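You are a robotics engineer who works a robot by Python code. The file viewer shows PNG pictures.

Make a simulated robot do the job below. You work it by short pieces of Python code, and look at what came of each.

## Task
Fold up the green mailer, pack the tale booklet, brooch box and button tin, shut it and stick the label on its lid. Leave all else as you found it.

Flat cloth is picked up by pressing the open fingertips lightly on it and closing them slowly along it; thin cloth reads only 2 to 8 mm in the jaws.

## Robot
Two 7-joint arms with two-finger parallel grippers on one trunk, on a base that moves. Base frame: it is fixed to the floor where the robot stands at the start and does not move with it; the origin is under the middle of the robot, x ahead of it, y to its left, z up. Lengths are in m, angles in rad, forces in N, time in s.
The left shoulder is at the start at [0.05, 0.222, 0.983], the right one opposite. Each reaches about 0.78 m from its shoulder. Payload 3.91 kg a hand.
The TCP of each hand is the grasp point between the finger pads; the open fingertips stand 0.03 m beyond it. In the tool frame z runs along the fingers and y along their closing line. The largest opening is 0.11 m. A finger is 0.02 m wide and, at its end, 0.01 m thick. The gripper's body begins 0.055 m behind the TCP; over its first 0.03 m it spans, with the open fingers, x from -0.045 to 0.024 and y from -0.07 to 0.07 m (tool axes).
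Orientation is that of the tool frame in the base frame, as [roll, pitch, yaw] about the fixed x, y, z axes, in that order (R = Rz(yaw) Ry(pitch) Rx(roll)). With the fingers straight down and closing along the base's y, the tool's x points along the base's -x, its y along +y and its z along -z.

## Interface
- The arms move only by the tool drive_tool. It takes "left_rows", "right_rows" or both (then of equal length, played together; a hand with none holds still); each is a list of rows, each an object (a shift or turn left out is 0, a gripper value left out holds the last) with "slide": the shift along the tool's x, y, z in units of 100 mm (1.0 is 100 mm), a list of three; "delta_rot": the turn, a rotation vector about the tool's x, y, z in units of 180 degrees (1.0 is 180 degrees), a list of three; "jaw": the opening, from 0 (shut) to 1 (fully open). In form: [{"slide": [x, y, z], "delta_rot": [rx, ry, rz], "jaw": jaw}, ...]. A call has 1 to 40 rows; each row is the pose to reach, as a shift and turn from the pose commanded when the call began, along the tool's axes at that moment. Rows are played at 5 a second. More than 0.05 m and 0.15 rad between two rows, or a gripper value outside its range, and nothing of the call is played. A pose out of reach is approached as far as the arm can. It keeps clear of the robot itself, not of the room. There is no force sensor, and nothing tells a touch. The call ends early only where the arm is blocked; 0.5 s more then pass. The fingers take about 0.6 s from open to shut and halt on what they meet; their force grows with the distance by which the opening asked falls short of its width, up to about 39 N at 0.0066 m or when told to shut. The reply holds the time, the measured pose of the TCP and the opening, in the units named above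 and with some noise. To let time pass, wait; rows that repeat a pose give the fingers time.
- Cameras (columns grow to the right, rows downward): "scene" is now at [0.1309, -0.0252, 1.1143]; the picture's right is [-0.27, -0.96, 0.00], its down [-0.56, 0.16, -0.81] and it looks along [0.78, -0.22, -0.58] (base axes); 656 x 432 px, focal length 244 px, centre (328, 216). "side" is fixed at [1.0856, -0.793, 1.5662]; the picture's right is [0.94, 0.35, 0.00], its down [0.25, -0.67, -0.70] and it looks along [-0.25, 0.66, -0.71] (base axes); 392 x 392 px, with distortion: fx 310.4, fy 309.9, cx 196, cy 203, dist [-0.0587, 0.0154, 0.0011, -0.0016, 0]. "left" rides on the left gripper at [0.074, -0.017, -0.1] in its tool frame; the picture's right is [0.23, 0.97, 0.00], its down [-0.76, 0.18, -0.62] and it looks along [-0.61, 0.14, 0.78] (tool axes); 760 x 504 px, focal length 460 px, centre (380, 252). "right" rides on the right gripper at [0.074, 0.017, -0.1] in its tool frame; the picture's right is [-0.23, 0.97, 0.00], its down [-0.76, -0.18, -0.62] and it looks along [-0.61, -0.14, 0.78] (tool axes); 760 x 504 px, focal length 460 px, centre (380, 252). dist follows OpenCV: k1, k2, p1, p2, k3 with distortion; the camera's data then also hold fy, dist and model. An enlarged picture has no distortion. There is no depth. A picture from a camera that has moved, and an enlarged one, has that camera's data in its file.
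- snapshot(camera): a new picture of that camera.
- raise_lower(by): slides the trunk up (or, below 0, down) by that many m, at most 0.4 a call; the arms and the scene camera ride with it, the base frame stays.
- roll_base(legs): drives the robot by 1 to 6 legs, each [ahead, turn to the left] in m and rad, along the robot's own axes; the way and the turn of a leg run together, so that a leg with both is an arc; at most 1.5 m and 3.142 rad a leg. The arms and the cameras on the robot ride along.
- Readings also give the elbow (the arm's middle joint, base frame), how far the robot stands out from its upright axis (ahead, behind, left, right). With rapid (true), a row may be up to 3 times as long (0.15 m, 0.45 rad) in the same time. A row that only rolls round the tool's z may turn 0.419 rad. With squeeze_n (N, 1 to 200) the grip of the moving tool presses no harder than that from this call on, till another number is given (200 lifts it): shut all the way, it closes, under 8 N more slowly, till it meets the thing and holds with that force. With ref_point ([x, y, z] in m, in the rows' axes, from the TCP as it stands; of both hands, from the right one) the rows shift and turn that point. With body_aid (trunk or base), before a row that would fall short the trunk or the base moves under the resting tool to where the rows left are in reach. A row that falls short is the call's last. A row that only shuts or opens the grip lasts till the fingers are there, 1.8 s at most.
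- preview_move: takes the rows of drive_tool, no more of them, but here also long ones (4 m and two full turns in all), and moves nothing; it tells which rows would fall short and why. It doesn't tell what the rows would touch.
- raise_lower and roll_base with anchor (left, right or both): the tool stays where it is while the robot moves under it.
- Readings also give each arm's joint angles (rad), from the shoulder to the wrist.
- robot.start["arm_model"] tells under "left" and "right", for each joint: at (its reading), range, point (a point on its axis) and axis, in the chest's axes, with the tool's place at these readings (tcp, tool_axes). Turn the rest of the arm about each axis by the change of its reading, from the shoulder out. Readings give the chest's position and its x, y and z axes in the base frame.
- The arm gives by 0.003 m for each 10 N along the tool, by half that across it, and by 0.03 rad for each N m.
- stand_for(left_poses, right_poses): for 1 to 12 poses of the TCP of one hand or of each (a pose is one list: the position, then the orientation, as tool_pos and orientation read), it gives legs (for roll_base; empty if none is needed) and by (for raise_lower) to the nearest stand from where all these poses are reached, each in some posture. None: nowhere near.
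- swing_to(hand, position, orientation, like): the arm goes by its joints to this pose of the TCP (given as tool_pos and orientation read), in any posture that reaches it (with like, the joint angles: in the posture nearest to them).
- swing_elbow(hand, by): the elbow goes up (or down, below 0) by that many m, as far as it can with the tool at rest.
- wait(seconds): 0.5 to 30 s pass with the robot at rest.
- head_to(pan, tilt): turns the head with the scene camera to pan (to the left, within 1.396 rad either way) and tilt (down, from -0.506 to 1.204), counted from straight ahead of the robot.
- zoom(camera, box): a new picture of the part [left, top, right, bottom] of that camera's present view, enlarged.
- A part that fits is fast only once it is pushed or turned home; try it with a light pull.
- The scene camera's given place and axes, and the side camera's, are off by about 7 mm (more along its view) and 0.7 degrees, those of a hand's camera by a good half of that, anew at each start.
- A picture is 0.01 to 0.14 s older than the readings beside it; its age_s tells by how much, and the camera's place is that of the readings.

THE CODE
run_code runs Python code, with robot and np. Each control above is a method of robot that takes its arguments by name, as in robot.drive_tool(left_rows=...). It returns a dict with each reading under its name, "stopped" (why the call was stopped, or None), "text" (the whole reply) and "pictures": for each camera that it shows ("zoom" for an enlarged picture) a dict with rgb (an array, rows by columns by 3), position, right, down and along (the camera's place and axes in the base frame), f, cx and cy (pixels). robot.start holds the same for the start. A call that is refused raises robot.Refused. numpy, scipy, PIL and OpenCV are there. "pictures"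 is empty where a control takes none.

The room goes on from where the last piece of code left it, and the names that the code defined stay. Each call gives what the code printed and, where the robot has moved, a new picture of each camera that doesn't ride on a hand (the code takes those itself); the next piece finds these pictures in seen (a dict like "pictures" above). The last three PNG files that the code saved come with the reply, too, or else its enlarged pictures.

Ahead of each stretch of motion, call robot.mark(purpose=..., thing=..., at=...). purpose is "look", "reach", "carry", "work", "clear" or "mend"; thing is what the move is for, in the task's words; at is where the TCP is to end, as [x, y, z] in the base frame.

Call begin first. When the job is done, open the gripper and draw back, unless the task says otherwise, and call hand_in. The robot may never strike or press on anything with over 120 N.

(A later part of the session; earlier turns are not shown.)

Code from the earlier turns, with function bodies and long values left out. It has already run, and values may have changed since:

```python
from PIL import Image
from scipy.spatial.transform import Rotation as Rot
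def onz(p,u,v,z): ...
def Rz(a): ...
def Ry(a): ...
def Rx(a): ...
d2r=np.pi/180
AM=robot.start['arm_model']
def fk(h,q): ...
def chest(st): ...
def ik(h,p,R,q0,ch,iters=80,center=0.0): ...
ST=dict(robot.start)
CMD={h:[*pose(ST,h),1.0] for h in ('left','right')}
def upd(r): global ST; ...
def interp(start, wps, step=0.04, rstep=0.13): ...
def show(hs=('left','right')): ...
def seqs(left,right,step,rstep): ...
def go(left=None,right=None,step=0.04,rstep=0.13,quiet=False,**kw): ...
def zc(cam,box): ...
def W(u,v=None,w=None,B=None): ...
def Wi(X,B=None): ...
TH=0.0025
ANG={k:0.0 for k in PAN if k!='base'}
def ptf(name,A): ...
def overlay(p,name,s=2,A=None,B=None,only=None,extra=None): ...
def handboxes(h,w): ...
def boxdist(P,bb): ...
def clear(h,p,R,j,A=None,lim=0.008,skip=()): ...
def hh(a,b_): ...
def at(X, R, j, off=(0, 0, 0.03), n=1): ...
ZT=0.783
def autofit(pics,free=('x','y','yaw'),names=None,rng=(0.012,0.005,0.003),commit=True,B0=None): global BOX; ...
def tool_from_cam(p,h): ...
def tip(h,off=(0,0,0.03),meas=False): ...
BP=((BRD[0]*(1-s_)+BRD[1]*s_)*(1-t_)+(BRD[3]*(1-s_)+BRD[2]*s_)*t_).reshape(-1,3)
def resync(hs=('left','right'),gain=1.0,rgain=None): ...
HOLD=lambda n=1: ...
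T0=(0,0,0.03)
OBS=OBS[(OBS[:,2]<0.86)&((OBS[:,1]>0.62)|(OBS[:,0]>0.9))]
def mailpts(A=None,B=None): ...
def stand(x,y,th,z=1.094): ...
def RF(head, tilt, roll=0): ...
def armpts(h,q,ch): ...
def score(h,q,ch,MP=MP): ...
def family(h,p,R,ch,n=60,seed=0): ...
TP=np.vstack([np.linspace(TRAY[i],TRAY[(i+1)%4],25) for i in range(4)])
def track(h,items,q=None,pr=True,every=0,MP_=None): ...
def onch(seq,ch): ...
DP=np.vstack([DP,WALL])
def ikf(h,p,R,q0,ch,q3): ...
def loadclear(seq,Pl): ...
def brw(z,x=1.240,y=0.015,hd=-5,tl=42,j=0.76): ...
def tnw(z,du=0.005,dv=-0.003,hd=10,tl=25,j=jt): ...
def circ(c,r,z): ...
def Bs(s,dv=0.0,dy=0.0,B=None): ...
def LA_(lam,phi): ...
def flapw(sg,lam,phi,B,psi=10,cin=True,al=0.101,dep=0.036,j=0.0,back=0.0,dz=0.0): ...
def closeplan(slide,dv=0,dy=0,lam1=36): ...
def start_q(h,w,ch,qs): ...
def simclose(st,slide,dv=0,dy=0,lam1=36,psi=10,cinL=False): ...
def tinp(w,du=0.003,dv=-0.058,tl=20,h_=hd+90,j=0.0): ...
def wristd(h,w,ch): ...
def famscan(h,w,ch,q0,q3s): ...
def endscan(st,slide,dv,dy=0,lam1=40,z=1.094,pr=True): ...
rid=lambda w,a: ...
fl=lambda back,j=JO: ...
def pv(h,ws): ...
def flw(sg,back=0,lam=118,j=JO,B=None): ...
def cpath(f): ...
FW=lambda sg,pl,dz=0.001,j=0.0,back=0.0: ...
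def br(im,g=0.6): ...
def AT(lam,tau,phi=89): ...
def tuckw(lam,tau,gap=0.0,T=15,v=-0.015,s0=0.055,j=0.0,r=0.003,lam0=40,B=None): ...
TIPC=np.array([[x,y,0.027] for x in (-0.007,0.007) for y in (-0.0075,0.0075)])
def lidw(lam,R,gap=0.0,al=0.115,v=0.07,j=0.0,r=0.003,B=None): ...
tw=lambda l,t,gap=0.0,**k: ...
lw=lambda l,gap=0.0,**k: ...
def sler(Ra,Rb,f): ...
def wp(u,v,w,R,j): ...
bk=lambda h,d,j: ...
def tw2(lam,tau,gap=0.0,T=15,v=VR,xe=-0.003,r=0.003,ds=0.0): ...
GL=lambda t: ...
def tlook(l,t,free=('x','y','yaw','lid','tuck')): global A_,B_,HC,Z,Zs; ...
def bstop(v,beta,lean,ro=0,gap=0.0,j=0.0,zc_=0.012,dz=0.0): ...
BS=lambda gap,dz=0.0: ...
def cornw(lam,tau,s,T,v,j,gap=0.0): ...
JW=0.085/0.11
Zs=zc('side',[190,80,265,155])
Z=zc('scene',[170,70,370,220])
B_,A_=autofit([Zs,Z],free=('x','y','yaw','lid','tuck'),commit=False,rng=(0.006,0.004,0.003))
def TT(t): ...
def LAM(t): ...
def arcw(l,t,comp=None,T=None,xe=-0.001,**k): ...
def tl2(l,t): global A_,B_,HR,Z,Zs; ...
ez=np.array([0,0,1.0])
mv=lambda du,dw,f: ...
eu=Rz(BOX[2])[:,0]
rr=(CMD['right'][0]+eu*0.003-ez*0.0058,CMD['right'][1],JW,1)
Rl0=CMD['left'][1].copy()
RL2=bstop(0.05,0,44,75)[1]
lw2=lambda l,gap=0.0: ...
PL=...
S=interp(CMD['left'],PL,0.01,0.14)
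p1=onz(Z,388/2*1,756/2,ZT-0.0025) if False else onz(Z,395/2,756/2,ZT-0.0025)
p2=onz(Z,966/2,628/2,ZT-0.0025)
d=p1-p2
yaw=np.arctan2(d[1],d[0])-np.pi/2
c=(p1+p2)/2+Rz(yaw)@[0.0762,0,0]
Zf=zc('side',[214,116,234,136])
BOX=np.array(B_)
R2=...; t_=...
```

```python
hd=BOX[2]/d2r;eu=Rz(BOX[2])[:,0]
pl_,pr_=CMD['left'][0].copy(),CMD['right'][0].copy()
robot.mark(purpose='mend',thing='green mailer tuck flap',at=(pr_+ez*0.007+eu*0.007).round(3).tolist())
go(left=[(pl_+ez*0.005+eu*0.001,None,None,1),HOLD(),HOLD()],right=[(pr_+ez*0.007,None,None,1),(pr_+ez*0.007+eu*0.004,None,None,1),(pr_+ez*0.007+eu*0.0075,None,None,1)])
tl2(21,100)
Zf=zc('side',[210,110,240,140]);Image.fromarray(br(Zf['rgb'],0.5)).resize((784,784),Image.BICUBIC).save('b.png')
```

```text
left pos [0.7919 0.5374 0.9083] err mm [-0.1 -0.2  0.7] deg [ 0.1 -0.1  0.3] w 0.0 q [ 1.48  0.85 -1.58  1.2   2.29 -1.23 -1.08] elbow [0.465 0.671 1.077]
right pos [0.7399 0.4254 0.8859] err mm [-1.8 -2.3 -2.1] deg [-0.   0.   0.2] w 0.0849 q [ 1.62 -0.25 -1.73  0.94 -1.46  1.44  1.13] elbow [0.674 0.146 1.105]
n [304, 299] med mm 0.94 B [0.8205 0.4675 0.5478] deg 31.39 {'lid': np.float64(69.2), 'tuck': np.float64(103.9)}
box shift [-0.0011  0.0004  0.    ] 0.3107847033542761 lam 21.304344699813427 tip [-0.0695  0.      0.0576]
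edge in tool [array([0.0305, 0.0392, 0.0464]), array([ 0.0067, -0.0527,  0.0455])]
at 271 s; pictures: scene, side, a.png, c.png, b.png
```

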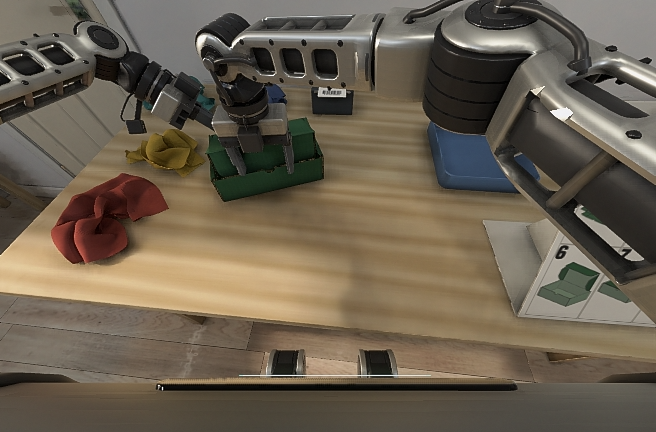

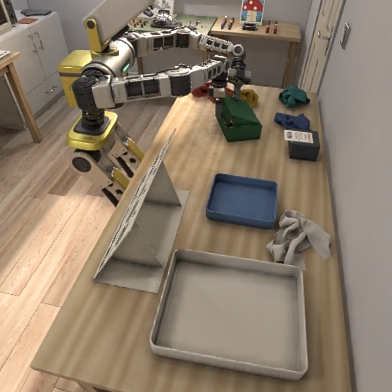

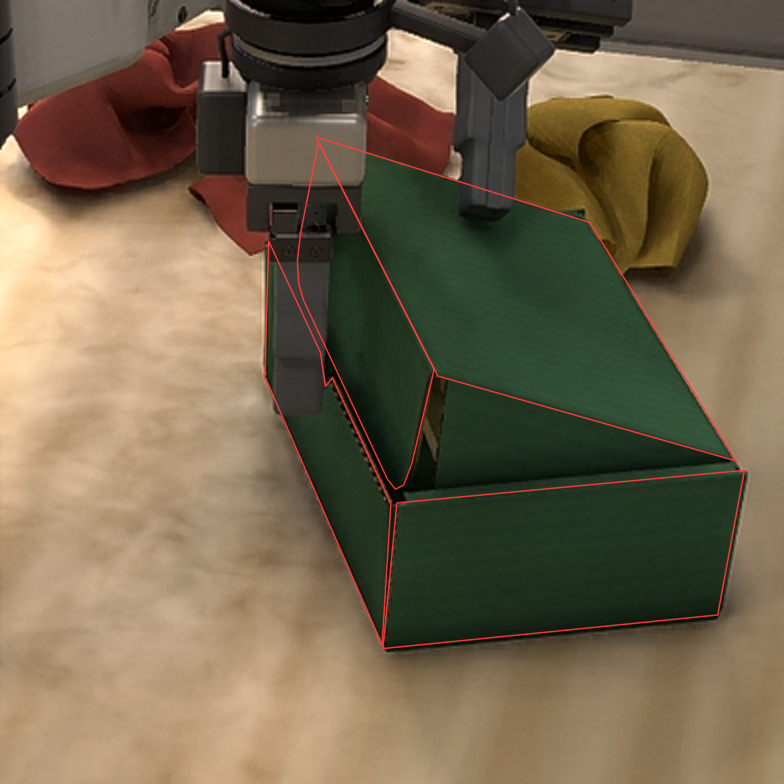

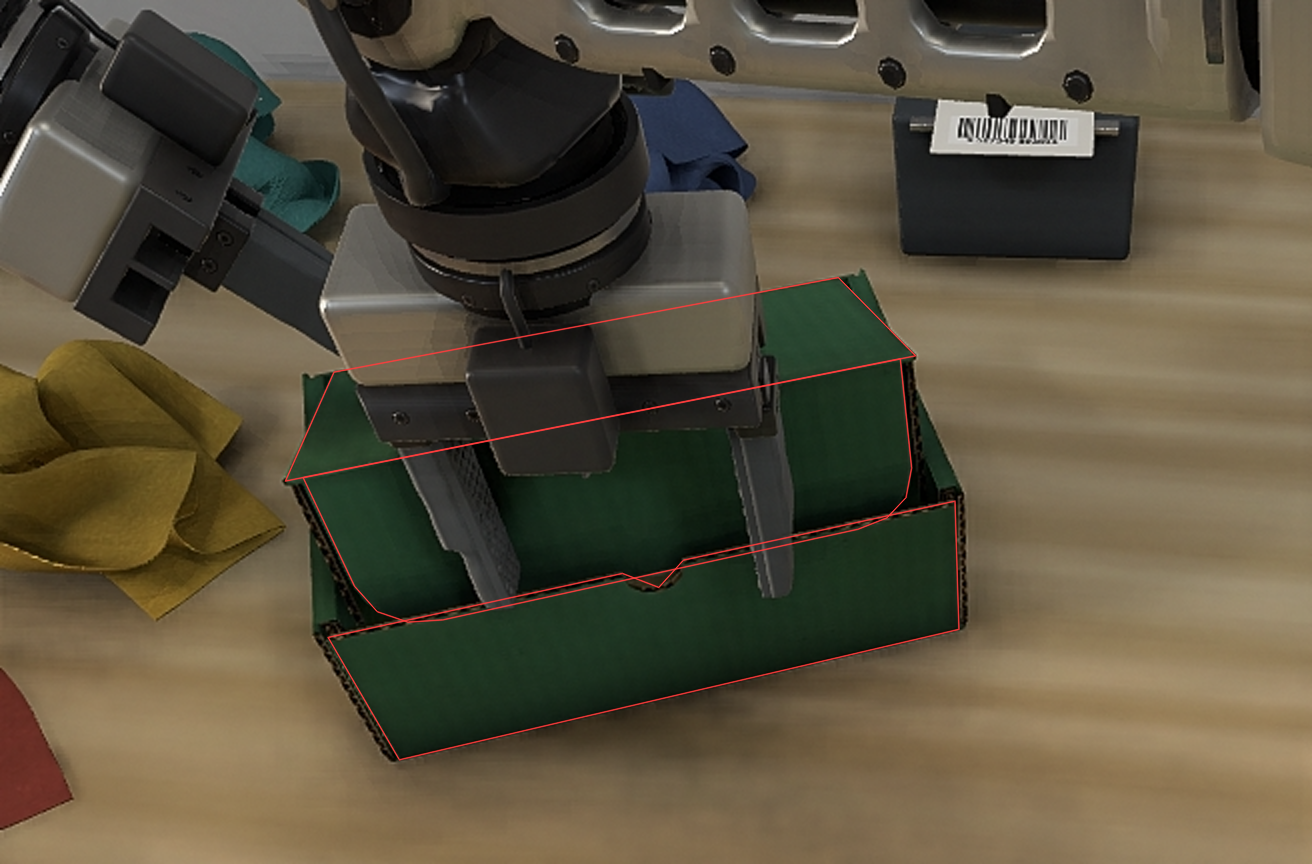

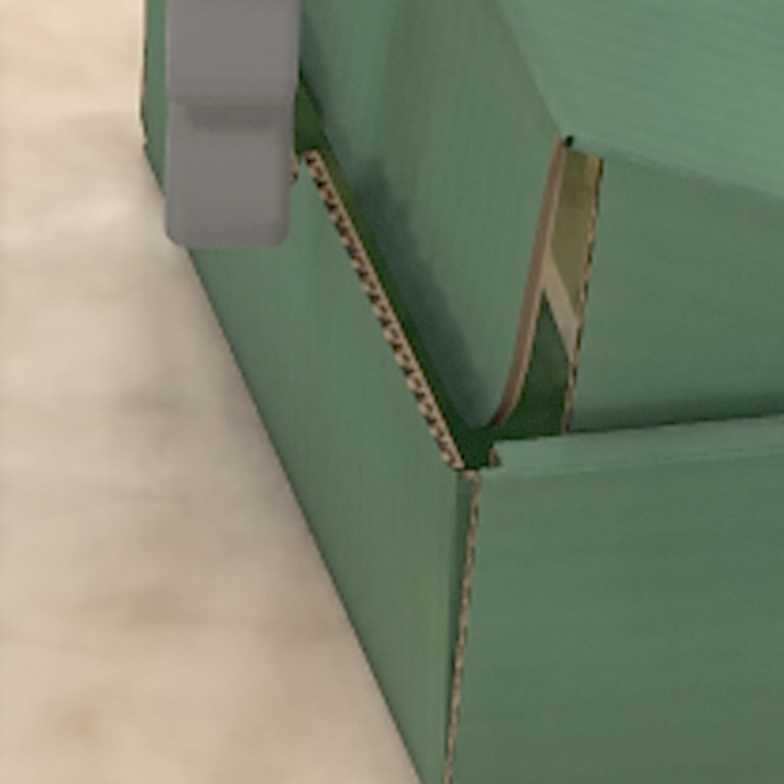

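```python
BOX=np.array(B_);hd=BOX[2]/d2r;eu=Rz(BOX[2])[:,0]
LN=np.array([1.0494,0.3663,0.855]);LH=10.9
def RLB(head,camR,pitch=0,roll=0):
    # horizontal tool, closing axis vertical; camera on the right if camR
    z=np.array([1.0,0,0]);x=np.array([0,-1.0 if camR else 1.0,0]);return Rz(head*d2r)@Ry(pitch*d2r)@Rx(roll*d2r)@np.c_[x,np.cross(z,x),z]
MPc=mailpts(AT(0,90));MP=MPc
def famshow(h,w,ch,k=2):
    o=family(h,w[0],w[1],ch,50);lim=np.array(AM[h]['range']);o=[(a[0],)+score(h,a[0],ch,MPc) for a in o];o=[a for a in o if a[5][2]>0.95]
    o.sort(key=lambda a:-min(a[1],a[2],a[3],a[4]*0.25))
    for a in o[:k]: print('      q',a[0].round(2),'board %.3f mail %.3f body %.3f lim %.2f'%a[1:5],'elbow',a[5].round(2))
for th,z in ((14.2,1.092),(14.2,1.0),(28,1.092),(28,1.02)):
    ch=stand(0.3181,0.1854,th,z)
    for head in (32,45):
        for camR in (True,False):
            w=at(LN+Rz(LH*d2r)@[0.016,-0.005,0],RLB(head,camR,3),0.15,T0);Q=(MPc-w[0])@w[1]
            print(th,z,'head',head,'camR',camR,'d %.3f'%wristd('right',w,ch),'hand-box %.3f'%min(boxdist(Q,bb).min() for bb in handboxes('right',0.02).values()));famshow('right',w,ch,1)
```

```text
14.2 1.092 head 32 camR True d 0.576 hand-box 0.055
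      q [ 1.29 -0.03 -2.11  0.52 -0.73 -0.51  1.12] board 0.054 mail 0.053 body 0.162 lim 0.37 elbow [0.69 0.08 1.  ]
14.2 1.092 head 32 camR False d 0.576 hand-box 0.001
      q [ 1.32 -0.06 -2.26  0.52 -0.63 -0.53 -1.95] board 0.060 mail 0.053 body 0.163 lim 0.30 elbow [0.69 0.08 1.01]
14.2 1.092 head 45 camR True d 0.585 hand-box 0.077
      q [ 1.02 -0.13 -0.3   0.31 -0.87  0.37 -0.55] board 0.067 mail 0.101 body 0.138 lim 0.27 elbow [0.66 0.09 0.95]
14.2 1.092 head 45 camR False d 0.585 hand-box 0.026
      q [ 1.01 -0.15 -0.13  0.31 -1.08  0.39  2.63] board 0.071 mail 0.101 body 0.136 lim 0.25 elbow [0.66 0.09 0.95]
14.2 1.0 head 32 camR True d 0.547 hand-box 0.055
      q [ 1.65  0.01 -2.44  0.88 -0.28 -0.59  1.08] board 0.038 mail 0.053 body 0.181 lim 0.13 elbow [0.71 0.07 1.01]
14.2 1.0 head 32 camR False d 0.547 hand-box 0.001
      q [ 1.68 -0.02 -2.51  0.88 -0.25 -0.6  -2.  ] board 0.045 mail 0.053 body 0.179 lim 0.05 elbow [0.7  0.07 1.01]
14.2 1.0 head 45 camR True d 0.556 hand-box 0.077
      q [ 1.64  0.04 -2.52  0.79 -0.9  -0.51  1.7 ] board 0.027 mail 0.102 body 0.185 lim 0.04 elbow [0.71 0.05 1.01]
14.2 1.0 head 45 camR False d 0.556 hand-box 0.026
      q [ 1.62  0.07 -2.44  0.79 -0.94 -0.48 -1.49] board 0.021 mail 0.102 body 0.187 lim 0.12 elbow [0.71 0.05 1.  ]
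28 1.092 head 32 camR True d 0.526 hand-box 0.055
      q [ 1.44  0.4  -2.23  1.05 -0.5  -0.79  0.97] board 0.020 mail 0.053 body 0.215 lim 0.34 elbow [0.76 0.05 1.04]
28 1.092 head 32 camR False d 0.526 hand-box 0.001
      q [ 1.55  0.29 -2.53  1.05 -0.37 -0.86 -1.97] board 0.049 mail 0.053 body 0.208 lim 0.03 elbow [0.76 0.08 1.07]
28 1.092 head 45 camR True d 0.535 hand-box 0.077
      q [ 1.51  0.39 -2.46  0.98 -0.86 -0.72  1.47] board 0.022 mail 0.102 body 0.217 lim 0.10 elbow [0.76 0.05 1.06]
28 1.092 head 45 camR False d 0.535 hand-box 0.026
      q [ 1.52  0.37 -2.51  0.98 -0.84 -0.73 -1.65] board 0.027 mail 0.102 body 0.216 lim 0.06 elbow [0.76 0.06 1.06]
28 1.02 head 32 camR True d 0.500 hand-box 0.055
      q [ 1.72  0.38 -2.47  1.24 -0.29 -0.81  1.02] board 0.023 mail 0.053 body 0.217 lim 0.10 elbow [0.76 0.06 1.05]
28 1.02 head 32 camR False d 0.500 hand-box 0.001
      q [ 1.75  0.35 -2.53  1.24 -0.27 -0.82 -2.08] board 0.029 mail 0.053 body 0.214 lim 0.04 elbow [0.76 0.06 1.05]
28 1.02 head 45 camR True d 0.509 hand-box 0.077
      q [ 1.73  0.44 -2.53  1.18 -0.74 -0.68  1.4 ] board 0.007 mail 0.102 body 0.223 lim 0.04 elbow [0.76 0.04 1.05]
28 1.02 head 45 camR False d 0.509 hand-box 0.026
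      q [ 1.73  0.44 -2.53  1.18 -0.74 -0.68 -1.74] board 0.007 mail 0.102 body 0.223 lim 0.03 elbow [0.76 0.04 1.05]
at 271 s; pictures: none, as the robot has not moved
```

```python
c0=chest(ST);Rr0=CMD['right'][1].copy();tp0=CMD['right'][0]+Rr0@np.array(T0)
def lpath(head,pitch=3,back=0.05):
    Rg=RLB(head,True,pitch);g=LN+Rz(LH*d2r)@[0.016,-0.005,0];f=lambda s:sler(Rr0,Rg,s)
    return [at(tp0-eu*0.025+ez*0.012,f(0.03),0.6,T0),at((0.745,0.335,0.895),f(0.2),0.4,T0),at((0.85,0.27,0.91),f(0.52),0.25,T0),at((0.95,0.295,0.885),f(0.85),0.25,T0),at(g-Rg[:,2]*back,Rg,0.25,T0),at(g,Rg,0.25,T0)]
print('rot',Rot.from_matrix(Rr0.T@RLB(32,True,3)).magnitude()/d2r)
for th,z in ((14.2,1.092),(18,1.092),(22,1.13),(28,1.17)):
  for head in (28,34):
    for q3 in (None,-2.15):
        ch=stand(0.3181,0.1854,th,z);S=interp(CMD['right'],lpath(head),0.045,0.14);q=np.array(ST['right_joint angles']);q,e=ik('right',S[0][0],S[0][1],q,ch)
        if q3: q,e=ikf('right',S[0][0],S[0][1],q,ch,q3)
        print(th,z,head,q3,'d %.3f'%wristd('right',S[-1],ch),end=' ');track('right',onch(S[2:],ch),q,MP_=MPc)
```

```text
rot 108.52206577957747
14.2 1.092 28 None d 0.576 right 17 rows: ik -0.0080 arm-board -0.046 arm-mailer 0.038 body 0.005 lim 0.03 hand-mailer 0.041 hand-things 0.017 dq -1.05 
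    q [ 0.89 -0.25 -0.16  0.52 -2.59 -0.1   0.99] elbow [0.631 0.114 0.926]
14.2 1.092 28 -2.15 d 0.576 right 17 rows: ik -0.0080 arm-board -0.046 arm-mailer 0.038 body 0.005 lim 0.03 hand-mailer 0.041 hand-things 0.017 dq -1.05 
    q [ 0.89 -0.25 -0.16  0.52 -2.59 -0.1   0.99] elbow [0.631 0.114 0.926]
14.2 1.092 34 None d 0.576 right 17 rows: ik -0.0001 arm-board -0.048 arm-mailer 0.061 body 0.067 lim 0.03 hand-mailer 0.051 hand-things 0.016 dq -0.51 
    q [ 0.93 -0.12 -0.51  0.52 -2.69 -0.1   1.46] elbow [0.648 0.087 0.93 ]
14.2 1.092 34 -2.15 d 0.576 right 17 rows: ik -0.0002 arm-board -0.046 arm-mailer 0.061 body 0.067 lim 0.03 hand-mailer 0.051 hand-things 0.016 dq -0.64 
    q [ 0.93 -0.12 -0.51  0.52 -2.69 -0.1   1.46] elbow [0.648 0.087 0.93 ]
18 1.092 28 None d 0.562 right 17 rows: ik -0.0077 arm-board -0.048 arm-mailer 0.038 body 0.002 lim 0.03 hand-mailer 0.041 hand-things 0.017 dq -1.00 
    q [ 0.79 -0.24  0.01  0.72 -2.61 -0.    0.87] elbow [0.621 0.124 0.902]
18 1.092 28 -2.15 d 0.562 right 17 rows: ik -0.0981 arm-board -0.049 arm-mailer 0.036 body 0.143 lim 0.03 hand-mailer 0.041 hand-things 0.017 dq -1.61 
    q [ 1.11 -0.21 -0.35  0.06 -2.68 -0.37  1.36] elbow [0.667 0.138 0.98 ]
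18 1.092 34 None d 0.563 right 17 rows: ik -0.0002 arm-board -0.049 arm-mailer 0.061 body 0.064 lim 0.03 hand-mailer 0.051 hand-things 0.016 dq -0.57 
    q [ 0.82 -0.06 -0.36  0.72 -2.72 -0.01  1.36] elbow [0.644 0.085 0.903]
18 1.092 34 -2.15 d 0.563 right 17 rows: ik -0.0002 arm-board -0.049 arm-mailer 0.061 body 0.064 lim 0.03 hand-mailer 0.051 hand-things 0.016 dq -0.70 
    q [ 0.82 -0.06 -0.36  0.72 -2.72 -0.01  1.36] elbow [0.644 0.085 0.903]
22 1.13 28 None d 0.565 right 17 rows: ik -0.0041 arm-board -0.038 arm-mailer 0.038 body 0.008 lim 0.03 hand-mailer 0.041 hand-things 0.017 dq -1.25 
    q [ 0.74 -0.12 -0.11  0.69 -2.53 -0.1   0.95] elbow [0.631 0.114 0.925]
22 1.13 28 -2.15 d 0.565 right 17 rows: ik -0.0041 arm-board -0.038 arm-mailer 0.038 body 0.008 lim 0.03 hand-mailer 0.041 hand-things 0.017 dq -1.25 
    q [ 0.74 -0.12 -0.11  0.69 -2.53 -0.1   0.95] elbow [0.631 0.114 0.925]
22 1.13 34 None d 0.565 right 17 rows: ik -0.0002 arm-board -0.046 arm-mailer 0.061 body 0.068 lim 0.03 hand-mailer 0.051 hand-things 0.016 dq -0.54 
    q [ 0.76  0.01 -0.36  0.69 -2.75 -0.1   1.43] elbow [0.649 0.085 0.928]
22 1.13 34 -2.15 d 0.565 right 17 rows: ik -0.0002 arm-board -0.046 arm-mailer 0.061 body 0.068 lim 0.03 hand-mailer 0.051 hand-things 0.016 dq -0.71 
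    q [ 0.76  0.01 -0.36  0.69 -2.75 -0.1   1.43] elbow [0.649 0.085 0.928]
28 1.17 28 None d 0.564 right 17 rows: ik -0.0001 arm-board -0.030 arm-mailer 0.038 body 0.032 lim 0.03 hand-mailer 0.041 hand-things 0.017 dq -1.08 
    q [ 0.66 -0.03 -0.06  0.7  -2.73 -0.17  1.18] elbow [0.636 0.115 0.947]
28 1.17 28 -2.15 d 0.564 right 17 rows: ik -0.0001 arm-board -0.030 arm-mailer 0.038 body 0.032 lim 0.03 hand-mailer 0.041 hand-things 0.017 dq -1.08 
    q [ 0.66 -0.03 -0.06  0.7  -2.73 -0.17  1.18] elbow [0.636 0.115 0.947]
28 1.17 34 None d 0.565 right 17 rows: ik -0.0001 arm-board -0.041 arm-mailer 0.061 body 0.076 lim 0.03 hand-mailer 0.051 hand-things 0.016 dq -0.59 
    q [ 0.68  0.09 -0.3   0.69 -2.79 -0.18  1.49] elbow [0.654 0.088 0.951]
28 1.17 34 -2.15 d 0.565 right 17 rows: ik -0.0001 arm-board -0.041 arm-mailer 0.061 body 0.076 lim 0.03 hand-mailer 0.051 hand-things 0.016 dq -0.80 
    q [ 0.68  0.09 -0.3   0.69 -2.79 -0.18  1.49] elbow [0.654 0.088 0.951]
at 271 s; pictures: none, as the robot has not moved
```

```python
def jpath(h,qa,qb,ch,j,n=16,MP_=None,other=None,pr=True):
    o=[];ALL=np.vstack([BP,TP,DP,OBS[::4]])
    for f in np.linspace(0,1,n):
        q=qa+(qb-qa)*f;x,R,_,_=fk(h,q);x=ch[1]@x+ch[0];R=ch[1]@R;sc=score(h,q,ch,MP_);bx=handboxes(h,j*0.11).values()
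        dm=min(boxdist((MP_-x)@R,bb).min() for bb in bx);do=min(boxdist((ALL-x)@R,bb).min() for bb in bx)
        lo=min((x+R@np.array(c))[2] for bb in bx for c in [(a,b_,c_) for a in bb[0] for b_ in bb[1] for c_ in bb[2]])
        o.append(sc[:3]+(dm,do,lo-0.7805,hh(other,(x,R,j))[0]/1000 if other else 1))
        if pr>1: print('   ',x.round(3),np.round(o[-1],3))
    print('swing: arm-board %.3f arm-mailer %.3f body %.3f hand-mailer %.3f hand-things %.3f table %.3f hh %.3f'%tuple(np.array(o).min(0)))
def lgrasp(head,pitch=3,back=0.0,dz=0.0,j=0.25,dep=0.016,lat=-0.005):
    Rg=RLB(head,True,pitch);return at(LN+Rz(LH*d2r)@[dep,lat,dz]-Rg[:,2]*back,Rg,j,T0)
r1=at(tp0-eu*0.028+ez*0.035,Rr0,0.25,T0);r2=at((0.735,0.30,0.925),sler(Rr0,RLB(32,True,3),0.12),0.25,T0)
q=np.array(ST['right_joint angles']);qa=track('right',onch(interp(CMD['right'],[r1,r2]),c0),MP_=mailpts(AT(21,100)))
qa1=track('right',onch(interp(CMD['right'],[r1]),c0),pr=False)
lend=lidw(0,CMD['left'][1],0,al=0.075,v=0.07)
for head in (28,33):
  for q3 in (-2.2,-2.4):
    w=lgrasp(head,back=0.055,dz=0.005);qb,e=ikf('right',w[0],w[1],np.array([1.35,0.05,-2.2,0.9,-0.7,-0.6,1.1]),c0,q3);print(head,q3,qb.round(2),round(e,4),armpts('right',qb,c0)[3].round(3))
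    jpath('right',qa,qb,c0,0.25,MP_=MPc,other=lend[:3]);jpath('right',qa1,qb,c0,0.25,MP_=MPc,other=lend[:3])
    qg=track('right',onch(interp(w[:3],[lgrasp(head)],0.01),c0),qb,MP_=MPc)
```

```text
right 6 rows: ik -0.0000 arm-board 0.050 arm-mailer 0.148 body 0.151 lim 0.19 hand-mailer 0.016 hand-things 0.169 dq -0.20 
    q [ 1.78  0.35 -1.66  1.76 -1.51  1.34  1.5 ] elbow [ 0.713 -0.028  1.151]
28 -2.2 [ 1.43  0.14 -2.2   1.07 -0.4  -0.84  0.84] 0.0 [0.71  0.029 1.042]
swing: arm-board -0.003 arm-mailer 0.046 body 0.184 hand-mailer -0.009 hand-things 0.070 table 0.024 hh 0.056
swing: arm-board 0.005 arm-mailer 0.033 body 0.154 hand-mailer -0.016 hand-things 0.067 table 0.024 hh -0.004
right 6 rows: ik -0.0001 arm-board 0.012 arm-mailer 0.038 body 0.159 lim 0.32 hand-mailer 0.041 hand-things 0.017 dq -0.14 
    q [ 1.3  -0.08 -2.2   0.51 -0.53 -0.56  1.04] elbow [0.683 0.091 1.004]
28 -2.4 [ 1.51  0.07 -2.4   1.07 -0.3  -0.88  0.99] 0.0001 [0.71  0.049 1.063]
swing: arm-board 0.017 arm-mailer 0.045 body 0.184 hand-mailer -0.016 hand-things 0.070 table 0.024 hh 0.048
swing: arm-board 0.026 arm-mailer 0.030 body 0.154 hand-mailer -0.020 hand-things 0.066 table 0.024 hh -0.004
right 6 rows: ik -0.0001 arm-board 0.032 arm-mailer 0.038 body 0.159 lim 0.16 hand-mailer 0.041 hand-things 0.017 dq -0.14 
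    q [ 1.34 -0.11 -2.4   0.51 -0.4  -0.58  1.13] elbow [0.683 0.099 1.012]
33 -2.2 [ 1.43  0.19 -2.2   1.07 -0.54 -0.76  0.95] 0.0 [0.712 0.015 1.042]
swing: arm-board -0.012 arm-mailer 0.064 body 0.184 hand-mailer -0.009 hand-things 0.067 table 0.024 hh 0.065
swing: arm-board -0.009 arm-mailer 0.044 body 0.154 hand-mailer -0.011 hand-things 0.067 table 0.024 hh -0.004
right 6 rows: ik -0.0001 arm-board -0.001 arm-mailer 0.057 body 0.162 lim 0.36 hand-mailer 0.057 hand-things 0.016 dq -0.14 
    q [ 1.3  -0.05 -2.2   0.51 -0.74 -0.51  1.22] elbow [0.687 0.082 1.004]
33 -2.4 [ 1.51  0.12 -2.4   1.07 -0.46 -0.81  1.09] 0.0 [0.712 0.035 1.063]
swing: arm-board 0.008 arm-mailer 0.062 body 0.184 hand-mailer -0.010 hand-things 0.067 table 0.024 hh 0.061
swing: arm-board 0.012 arm-mailer 0.040 body 0.154 hand-mailer -0.017 hand-things 0.067 table 0.024 hh -0.002
right 6 rows: ik -0.0001 arm-board 0.018 arm-mailer 0.057 body 0.162 lim 0.17 hand-mailer 0.057 hand-things 0.016 dq -0.14 
    q [ 1.34 -0.08 -2.4   0.51 -0.61 -0.54  1.31] elbow [0.687 0.089 1.013]
at 271 s; pictures: none, as the robot has not moved
```

```python
WL=0.0703
def lay(head_rel,pitch,uc=0.0,vc=-0.005,hgt=0.0,dep=0.016,lat=-0.005,j=0.0,B=None):
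    # label pitched far end down; far end hgt above the lid
    B=BOX if B is None else B
    Rl=Rz(B[2])@Ry(pitch*d2r);far=W(uc+0.057,vc,WL+hgt,B=B);near=far-Rl[:,0]*0.114
    Rg=Rl@RLB(head_rel,True,3);return at(near+Rl@[dep,lat,0],Rg,j,T0)
def lpress(u,v,beta,lean,ro=60,gap=0.0):
    R=bstop(0.05,beta,lean,ro)[1];return lidw(0,R,gap,al=0.0756-u,v=v)
for x,y,th,z in ((0.318,0.185,30,1.17),(0.318,0.185,36,1.2),(0.318,0.185,44,1.22),(0.318,0.185,44,1.15),(0.318,0.185,55,1.15),(0.29,0.30,20,1.092),(0.285,0.36,18,1.092),(0.285,0.36,25,1.092)):
    ch=stand(x,y,th,z);s='%s '%((x,y,th,z),)
    for nm,w in (('pre',lgrasp(32,back=0.05)),('grasp',lgrasp(32)),('mid',lgrasp(32,back=0.14,dz=0.04)),('lay',lay(21,8))):
        o=[]
        for q3 in (-1.9,-2.3):
            q,e=ikf('right',w[0],w[1],np.array([1.45,0.2,-2.2,1.0,-0.6,-0.7,1.0]),ch,q3);sc=score('right',q,ch,MPc);o.append('%.3f'%sc[0] if e<1e-3 else 'x')
        s+=' | %s d%.2f %s'%(nm,wristd('right',w,ch),','.join(o))
    s+=' | L '+' '.join('%.2f'%wristd('left',lpress(0.04,0,b_,l_),ch) for b_,l_ in ((15,35),(35,25)))
    print(s)
```

```text
(0.318, 0.185, 30, 1.17)  | pre d0.52 -0.014,0.030 | grasp d0.56 0.035,0.059 | mid d0.42 -0.039,0.013 | lay d0.41 -0.008,0.062 | L 0.54 0.50
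(0.318, 0.185, 36, 1.2)  | pre d0.52 0.006,0.051 | grasp d0.56 0.046,0.074 | mid d0.42 -0.015,0.032 | lay d0.41 0.009,0.079 | L 0.57 0.53
(0.318, 0.185, 44, 1.22)  | pre d0.51 0.033,0.076 | grasp d0.55 0.061,0.093 | mid d0.41 0.015,0.053 | lay d0.40 0.036,0.101 | L 0.61 0.57
(0.318, 0.185, 44, 1.15)  | pre d0.46 -0.003,0.038 | grasp d0.50 0.023,0.058 | mid d0.36 -0.010,0.019 | lay d0.35 0.017,0.073 | L 0.59 0.55
(0.318, 0.185, 55, 1.15)  | pre d0.44 0.028,0.058 | grasp d0.48 0.047,0.077 | mid d0.34 0.018,0.031 | lay d0.32 0.049,0.093 | L 0.63 0.59
(0.29, 0.3, 20, 1.092)  | pre d0.49 0.005,0.031 | grasp d0.54 0.051,0.074 | mid d0.40 -0.003,0.009 | lay d0.35 -0.009,0.030 | L 0.49 0.46
(0.285, 0.36, 18, 1.092)  | pre d0.49 0.036,0.057 | grasp d0.54 0.077,0.097 | mid d0.40 0.029,0.038 | lay d0.33 0.023,0.041 | L 0.49 0.47
(0.285, 0.36, 25, 1.092)  | pre d0.47 0.026,0.045 | grasp d0.51 0.061,0.083 | mid d0.38 0.027,0.032 | lay d0.31 0.015,0.028 | L 0.52 0.49
at 271 s; pictures: none, as the robot has not moved
```

```python
TH2,Z2=42,1.215;c2=stand(0.3181,0.1854,TH2,Z2)
r1=at(tp0-eu*0.028+ez*0.03,Rr0,0.4,T0)
for nm,r2 in (('a',at((0.76,0.29,0.93),RF(5,25),0.25,T0)),('b',at((0.82,0.24,0.93),RF(5,40),0.25,T0)),('c',at((0.84,0.20,0.94),RF(2,55),0.25,T0))):
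    print(nm);S=interp(CMD['right'],[r1,r2],0.045,0.14);qa=track('right',onch(S,c0),MP_=mailpts(AT(15,100)))
    for head in (30,):
      for q3 in (-2.35,):
        w=lgrasp(head,back=0.05,dz=0.003);qb,e=ikf('right',w[0],w[1],np.array([1.35,0.4,-2.2,1.0,-0.7,-0.8,1.1]),c2,q3);print('  ',head,q3,qb.round(2),round(e,4),armpts('right',qb,c2)[3].round(3))
        jpath('right',qa,qb,c2,0.25,MP_=MPc,pr=2 if nm=='b' else 1,n=10)
qg=track('right',onch(interp(w[:3],[lgrasp(30)],0.01),c2),qb,MP_=MPc)
la=lay(19,8);CP=[lgrasp(30,dz=0.015,j=0),lgrasp(30,back=0.04,dz=0.06,j=0),(np.array([0.90,0.36,0.95]),sler(w[1],la[1],0.5),0,1),(la[0]+[0.02,0,0.05],la[1],0,1),la]
ql=track('right',onch(interp(lgrasp(30)[:3],CP,0.03),c2),qg,every=2,MP_=MPc)
```

```text
a
right 5 rows: ik -0.0001 arm-board 0.087 arm-mailer 0.176 body 0.154 lim 0.22 hand-mailer 0.032 hand-things 0.186 dq -0.22 
    q [ 1.91  0.24 -1.81  1.83 -1.72  1.41  1.76] elbow [0.703 0.002 1.188]
   30 -2.35 [ 1.22  0.63 -2.35  1.2  -0.54 -1.17  1.13] 0.0001 [0.784 0.084 1.116]
swing: arm-board 0.079 arm-mailer 0.025 body 0.158 hand-mailer -0.015 hand-things 0.061 table 0.022 hh 1.000
b
right 6 rows: ik -0.0001 arm-board 0.082 arm-mailer 0.176 body 0.154 lim 0.22 hand-mailer 0.032 hand-things 0.186 dq -0.24 
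    q [ 1.95  0.39 -1.96  1.98 -2.05  1.35  1.84] elbow [ 0.701 -0.045  1.191]
   30 -2.35 [ 1.22  0.63 -2.35  1.2  -0.54 -1.17  1.13] 0.0001 [0.784 0.084 1.116]
    [0.721 0.456 1.073] [0.216 0.341 0.159 0.192 0.244 0.263 1.   ]
    [0.701 0.465 1.017] [0.206 0.301 0.184 0.132 0.195 0.201 1.   ]
    [0.683 0.478 0.979] [0.194 0.26  0.199 0.095 0.159 0.16  1.   ]
    [0.679 0.495 0.955] [0.181 0.216 0.211 0.068 0.132 0.136 1.   ]
    [0.697 0.513 0.94 ] [0.167 0.172 0.22  0.048 0.118 0.12  1.   ]
    [0.74  0.522 0.926] [0.151 0.128 0.226 0.036 0.099 0.107 1.   ]
    [0.803 0.512 0.909] [0.135 0.086 0.23  0.02  0.1   0.09  1.   ]
    [0.875 0.477 0.89 ] [ 0.117  0.045  0.232 -0.005  0.092  0.062  1.   ]
    [0.944 0.412 0.872] [ 0.098  0.03   0.233 -0.01   0.067  0.038  1.   ]
    [0.997 0.324 0.862] [0.079 0.053 0.232 0.049 0.064 0.022 1.   ]
swing: arm-board 0.079 arm-mailer 0.030 body 0.159 hand-mailer -0.010 hand-things 0.064 table 0.022 hh 1.000
c
right 8 rows: ik -0.0001 arm-board 0.082 arm-mailer 0.176 body 0.148 lim 0.22 hand-mailer 0.032 hand-things 0.159 dq -0.22 
    q [ 1.99  0.44 -2.11  2.13 -2.36  1.44  2.07] elbow [ 0.697 -0.061  1.197]
   30 -2.35 [ 1.22  0.63 -2.35  1.2  -0.54 -1.17  1.13] 0.0001 [0.784 0.084 1.116]
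swing: arm-board 0.079 arm-mailer 0.032 body 0.148 hand-mailer -0.011 hand-things 0.064 table 0.022 hh 1.000
right 6 rows: ik -0.0000 arm-board 0.081 arm-mailer 0.046 body 0.213 lim 0.22 hand-mailer 0.050 hand-things 0.017 dq -0.06 
    q [ 1.16  0.51 -2.33  0.87 -0.54 -0.99  1.23] elbow [0.771 0.115 1.096]
    1 [ 1.27  0.62 -2.34  1.11 -0.52 -1.06  1.13] elbow [0.79 0.09 1.13] [-0.     0.092  0.054  0.233  0.228  0.05   0.035 -0.158]
    3 [ 1.38  0.73 -2.35  1.37 -0.51 -1.14  1.02] elbow [0.8  0.06 1.16] [-0.     0.094  0.074  0.25   0.211  0.057  0.074 -0.123]
    5 [ 1.45  0.77 -2.37  1.61 -0.52 -1.19  0.93] elbow [0.8  0.05 1.17] [-0.     0.101  0.087  0.238  0.191  0.04   0.122 -0.11 ]
    7 [ 1.51  0.79 -2.39  1.8  -0.51 -1.23  0.84] elbow [0.8  0.05 1.19] [-0.     0.108  0.113  0.207  0.179  0.042  0.159 -0.092]
    9 [ 1.47  0.72 -2.38  1.85 -0.51 -1.27  0.82] elbow [0.8  0.07 1.18] [-0.     0.11   0.117  0.183  0.189  0.032  0.164 -0.036]
    11 [ 1.43  0.64 -2.36  1.87 -0.5  -1.3   0.79] elbow [0.8  0.09 1.17] [-0.     0.115  0.127  0.161  0.203  0.029  0.179 -0.041]
    13 [ 1.34  0.55 -2.36  1.82 -0.52 -1.35  0.81] elbow [0.79 0.11 1.14] [-0.     0.113  0.128  0.146  0.209  0.029  0.187 -0.072]
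right 15 rows: ik -0.0000 arm-board 0.092 arm-mailer 0.049 body 0.143 lim 0.18 hand-mailer 0.004 hand-things 0.017 dq -0.16 
    q [ 1.27  0.51 -2.36  1.75 -0.55 -1.37  0.83] elbow [0.779 0.123 1.122]
at 271 s; pictures: none, as the robot has not moved
```

```python
Rl=CMD['left'][1].copy();Rk,t=ptf('lid',AT(21.3,100));n=Rz(BOX[2])@Rk@[0,0,-1.0];c=TIPC[np.argmin(TIPC@Rl.T@n)]
X=(Wi(CMD['left'][0]+Rl@c)-t)@Rk;al_,v_=X[0]-0.145,X[1];print('contact along,v,gap',al_,v_,-X[2]-TH-0.003)
lw3=lambda l,gap=0.0:lidw(l,Rl,gap,al=al_,v=v_)
print([c for c in clear('left',*lw3(-3.5)[:3],A=AT(0,90),lim=0.015) if c[1][:3] not in('tip','fin')]);w=lw3(-3.5);print('things',min(boxdist((OBS-w[0])@w[1],bb).min() for bb in handboxes('left',0).values()))
r0=at(tp0-eu*0.014+ez*0.004,Rr0,JW,T0);r1=at(tp0-eu*0.035+ez*0.03-Rz(BOX[2])[:,1]*0.03,Rr0,0.5,T0);r2=at((0.745,0.335,0.915),RF(12,8),0.25,T0)
Lp=[lw3(20.5),lw3(16),lw3(11),lw3(6),lw3(1.5),lw3(-2),lw3(-3.2)]
Rp=interp(CMD['right'],[r0,r1,r2],0.03);Rp=[s+(1,) for s in Rp]+[HOLD()]*(len(Lp)-len(Rp));print(len(Rp))
S,_=seqs(Lp,Rp,0.04,0.13);print([hh(a,b_)[0] for a,b_ in zip(S['left'],S['right'])]);track('right',onch(S['right'],chest(ST)),MP_=mailpts(AT(15,100)))
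robot.mark(purpose='work',thing='green mailer lid',at=Lp[-1][0].round(3).tolist())
go(left=Lp,right=Rp)
def cl2(l,t,free=('x','y','yaw','lid')):
    global Zs,Z,B_,A_
    ANG.update(AT(l,t));robot.snapshot(camera='side')
    Zs=zc('side',[195,85,275,165]);Z=zc('scene',[180,90,360,220])
    B_,A_=autofit([Zs,Z],free=free,commit=False,rng=(0.008,0.005,0.003));print('box shift',Wi([B_[0],B_[1],ZT]),(B_[2]-BOX[2])/d2r,'lam',180-A_['B']-A_['lid'])
    Image.fromarray(br(Zs['rgb'],0.6)).resize((1176,1176),Image.BICUBIC).save('a.png');Image.fromarray(br(Z['rgb'],0.7)).resize((Z['rgb'].shape[1]*2,Z['rgb'].shape[0]*2),Image.BICUBIC).save('b.png')
cl2(0,91)
```

```text
contact along,v,gap 0.0827955531349798 0.06218591562149074 -0.0009933690935219753
[]
things 0.0339021070267951
7
[40.9, 59.0, 78.7, 102.4, 134.0, 135.9, 136.6]
right 7 rows: ik -0.0000 arm-board 0.075 arm-mailer 0.147 body 0.152 lim 0.18 hand-mailer 0.010 hand-things 0.155 dq -0.14 
    q [ 1.78  0.12 -1.71  1.51 -1.49  1.45  1.41] elbow [0.707 0.041 1.155]
left pos [0.772  0.525  0.8804] err mm [-1.  -2.1  3.6] deg [-0.1 -0.1  0.1] w 0.0 q [ 1.43  0.91 -1.61  1.31  2.29 -1.13 -1.09] elbow [0.452 0.68  1.063]
right pos [0.7414 0.3323 0.9438] err mm [ 0.5 -1.8 -0.9] deg [ 0.6 -0.1 -0.1] w 0.0277 q [ 1.78  0.13 -1.7   1.52 -1.5   1.44  1.42] elbow [0.707 0.038 1.154]
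n [306, 234] med mm 0.96 B [0.8078 0.4615 0.5916] deg 33.9 {'lid': np.float64(87.5)}
box shift [-0.0139  0.0015  0.    ] 2.510509858038381 lam 2.9973049180453017
at 273 s; pictures: scene, side, a.png, b.png
```

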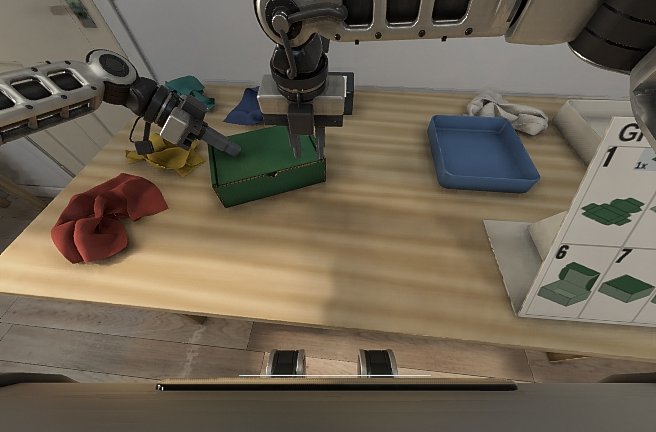

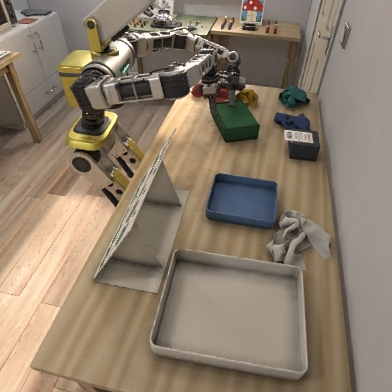

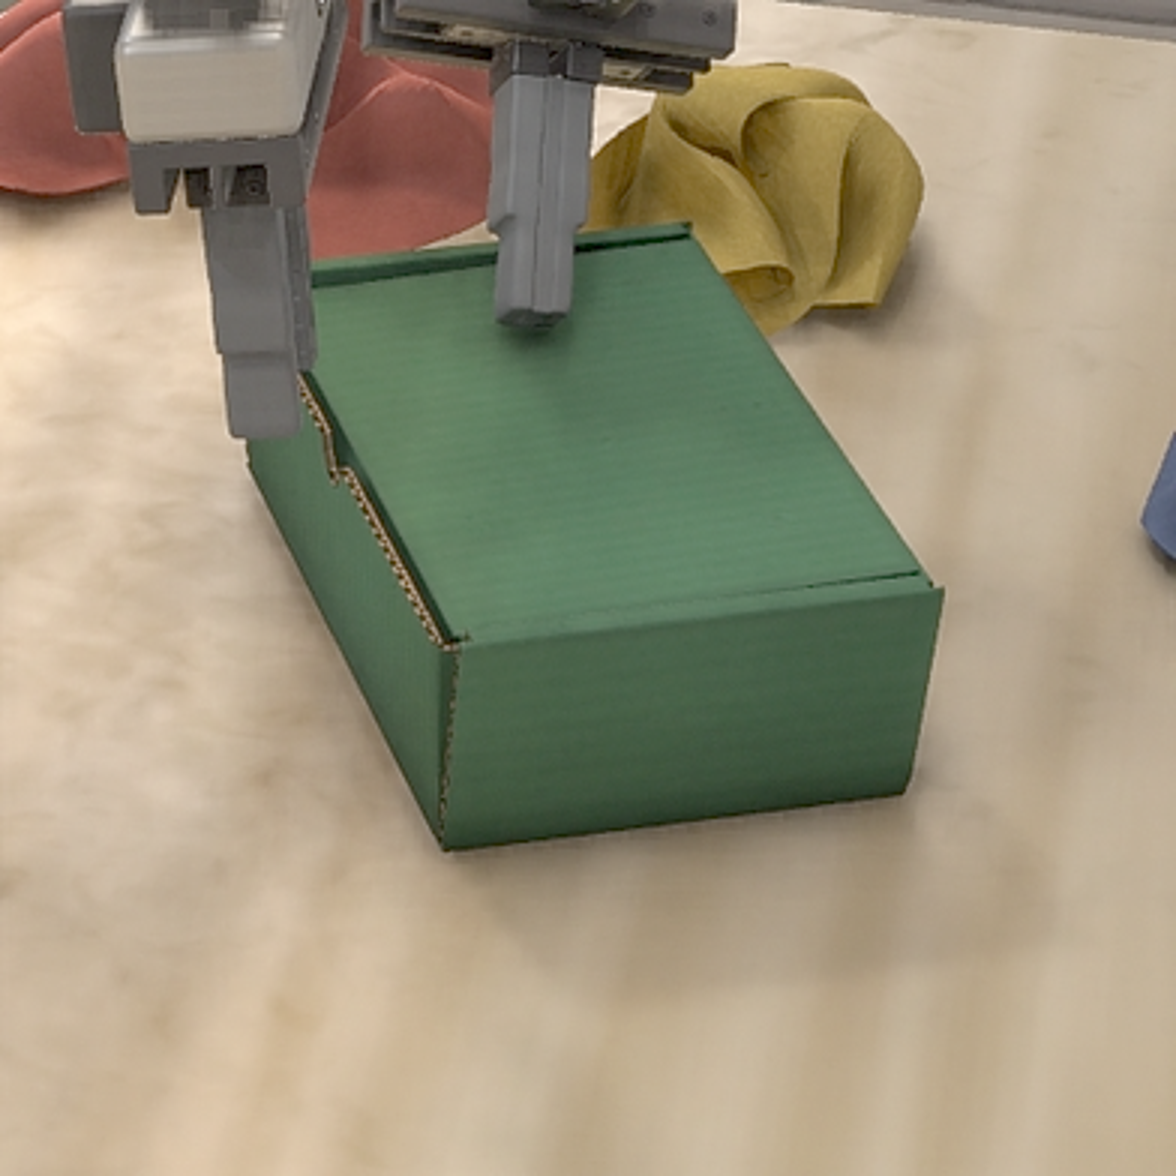

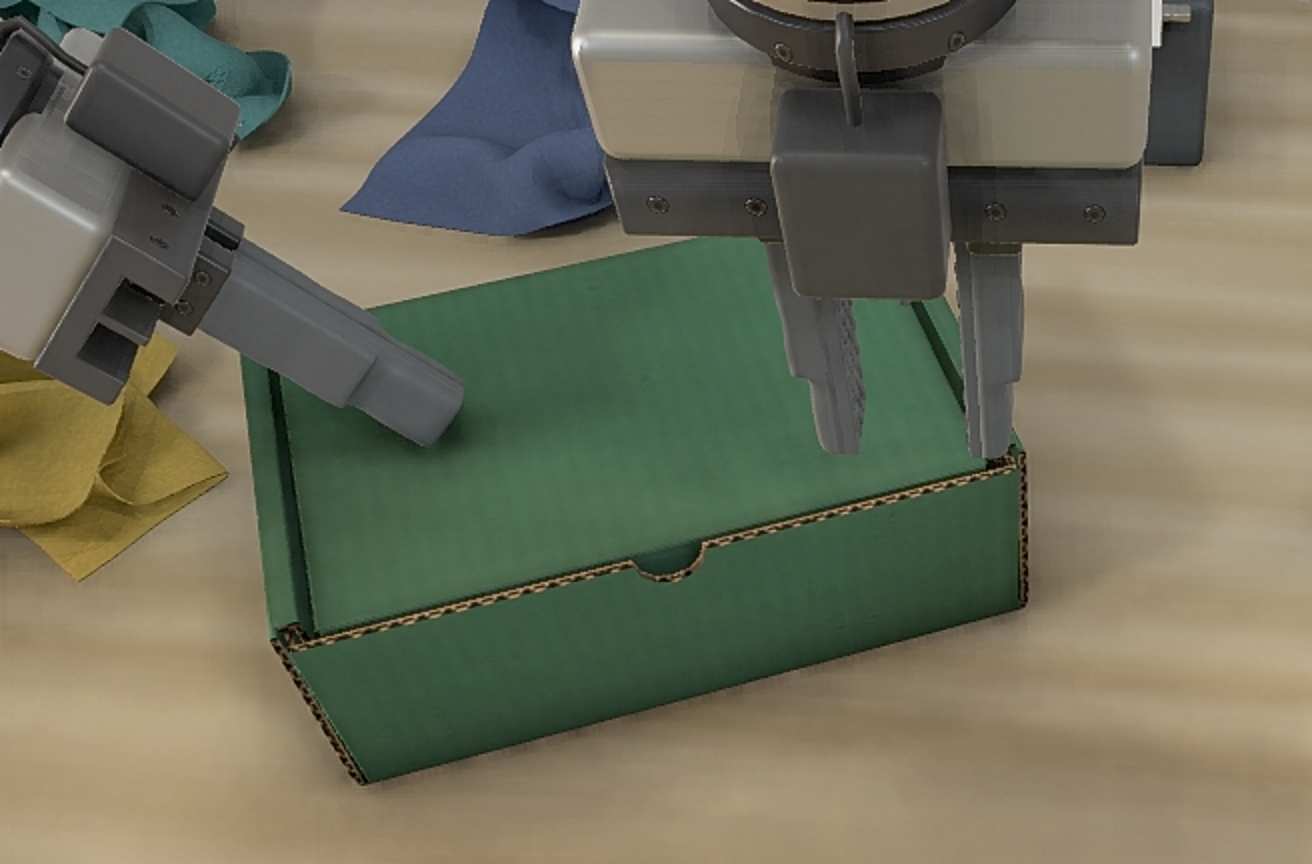

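```python
BOX=np.array(B_);hd=BOX[2]/d2r
robot.mark(purpose='clear',thing='green mailer lid',at=(CMD['left'][0]+ez*0.123).round(3).tolist())
z0=ST['chest position'][2];r=upd(robot.raise_lower(by=0.123));dz=ST['chest position'][2]-z0;print(r['stopped'],dz,ST['chest position'],ST['trunk travel left (down, up)'])
for h in CMD: CMD[h][0]=CMD[h][0]+ez*dz
resync(gain=0.7);show()
cl2(0,91,free=('x','y','yaw'))
overlay(Zs,'c.png',3,A=AT(0,91),B=B_,only=('lid','F','SR','SL'))
```

```text
None 0.11969999999999992 [0.3177, 0.188, 1.2144] [-0.459, 0.024]
left resync [-0.2 -0.1  0.9] [0.28 0.24 0.09]
right resync [ 0.3 -0.8  0.6] [ 0.36 -0.    0.13]
left pos [0.7729 0.527  0.997 ] err mm [ 0.  -0.1 -0.2] deg [0.2 0.2 0.1] w 0.0 q [ 1.44  0.9  -1.63  1.31  2.29 -1.12 -1.09] elbow [0.454 0.68  1.19 ]
right pos [0.7419 0.3336 1.0652] err mm [0.8 0.1 0.3] deg [ 0.2  0.  -0.1] w 0.0277 q [ 1.78  0.13 -1.7   1.52 -1.5   1.45  1.42] elbow [0.71  0.04  1.276]
n [318, 206] med mm 1.17 B [0.808  0.4609 0.5897] deg 33.79 {}
box shift [-0.0002 -0.0007  0.    ] -0.10884302652526463 lam 0.0
at 275 s; pictures: scene, side, a.png, b.png, c.png
```

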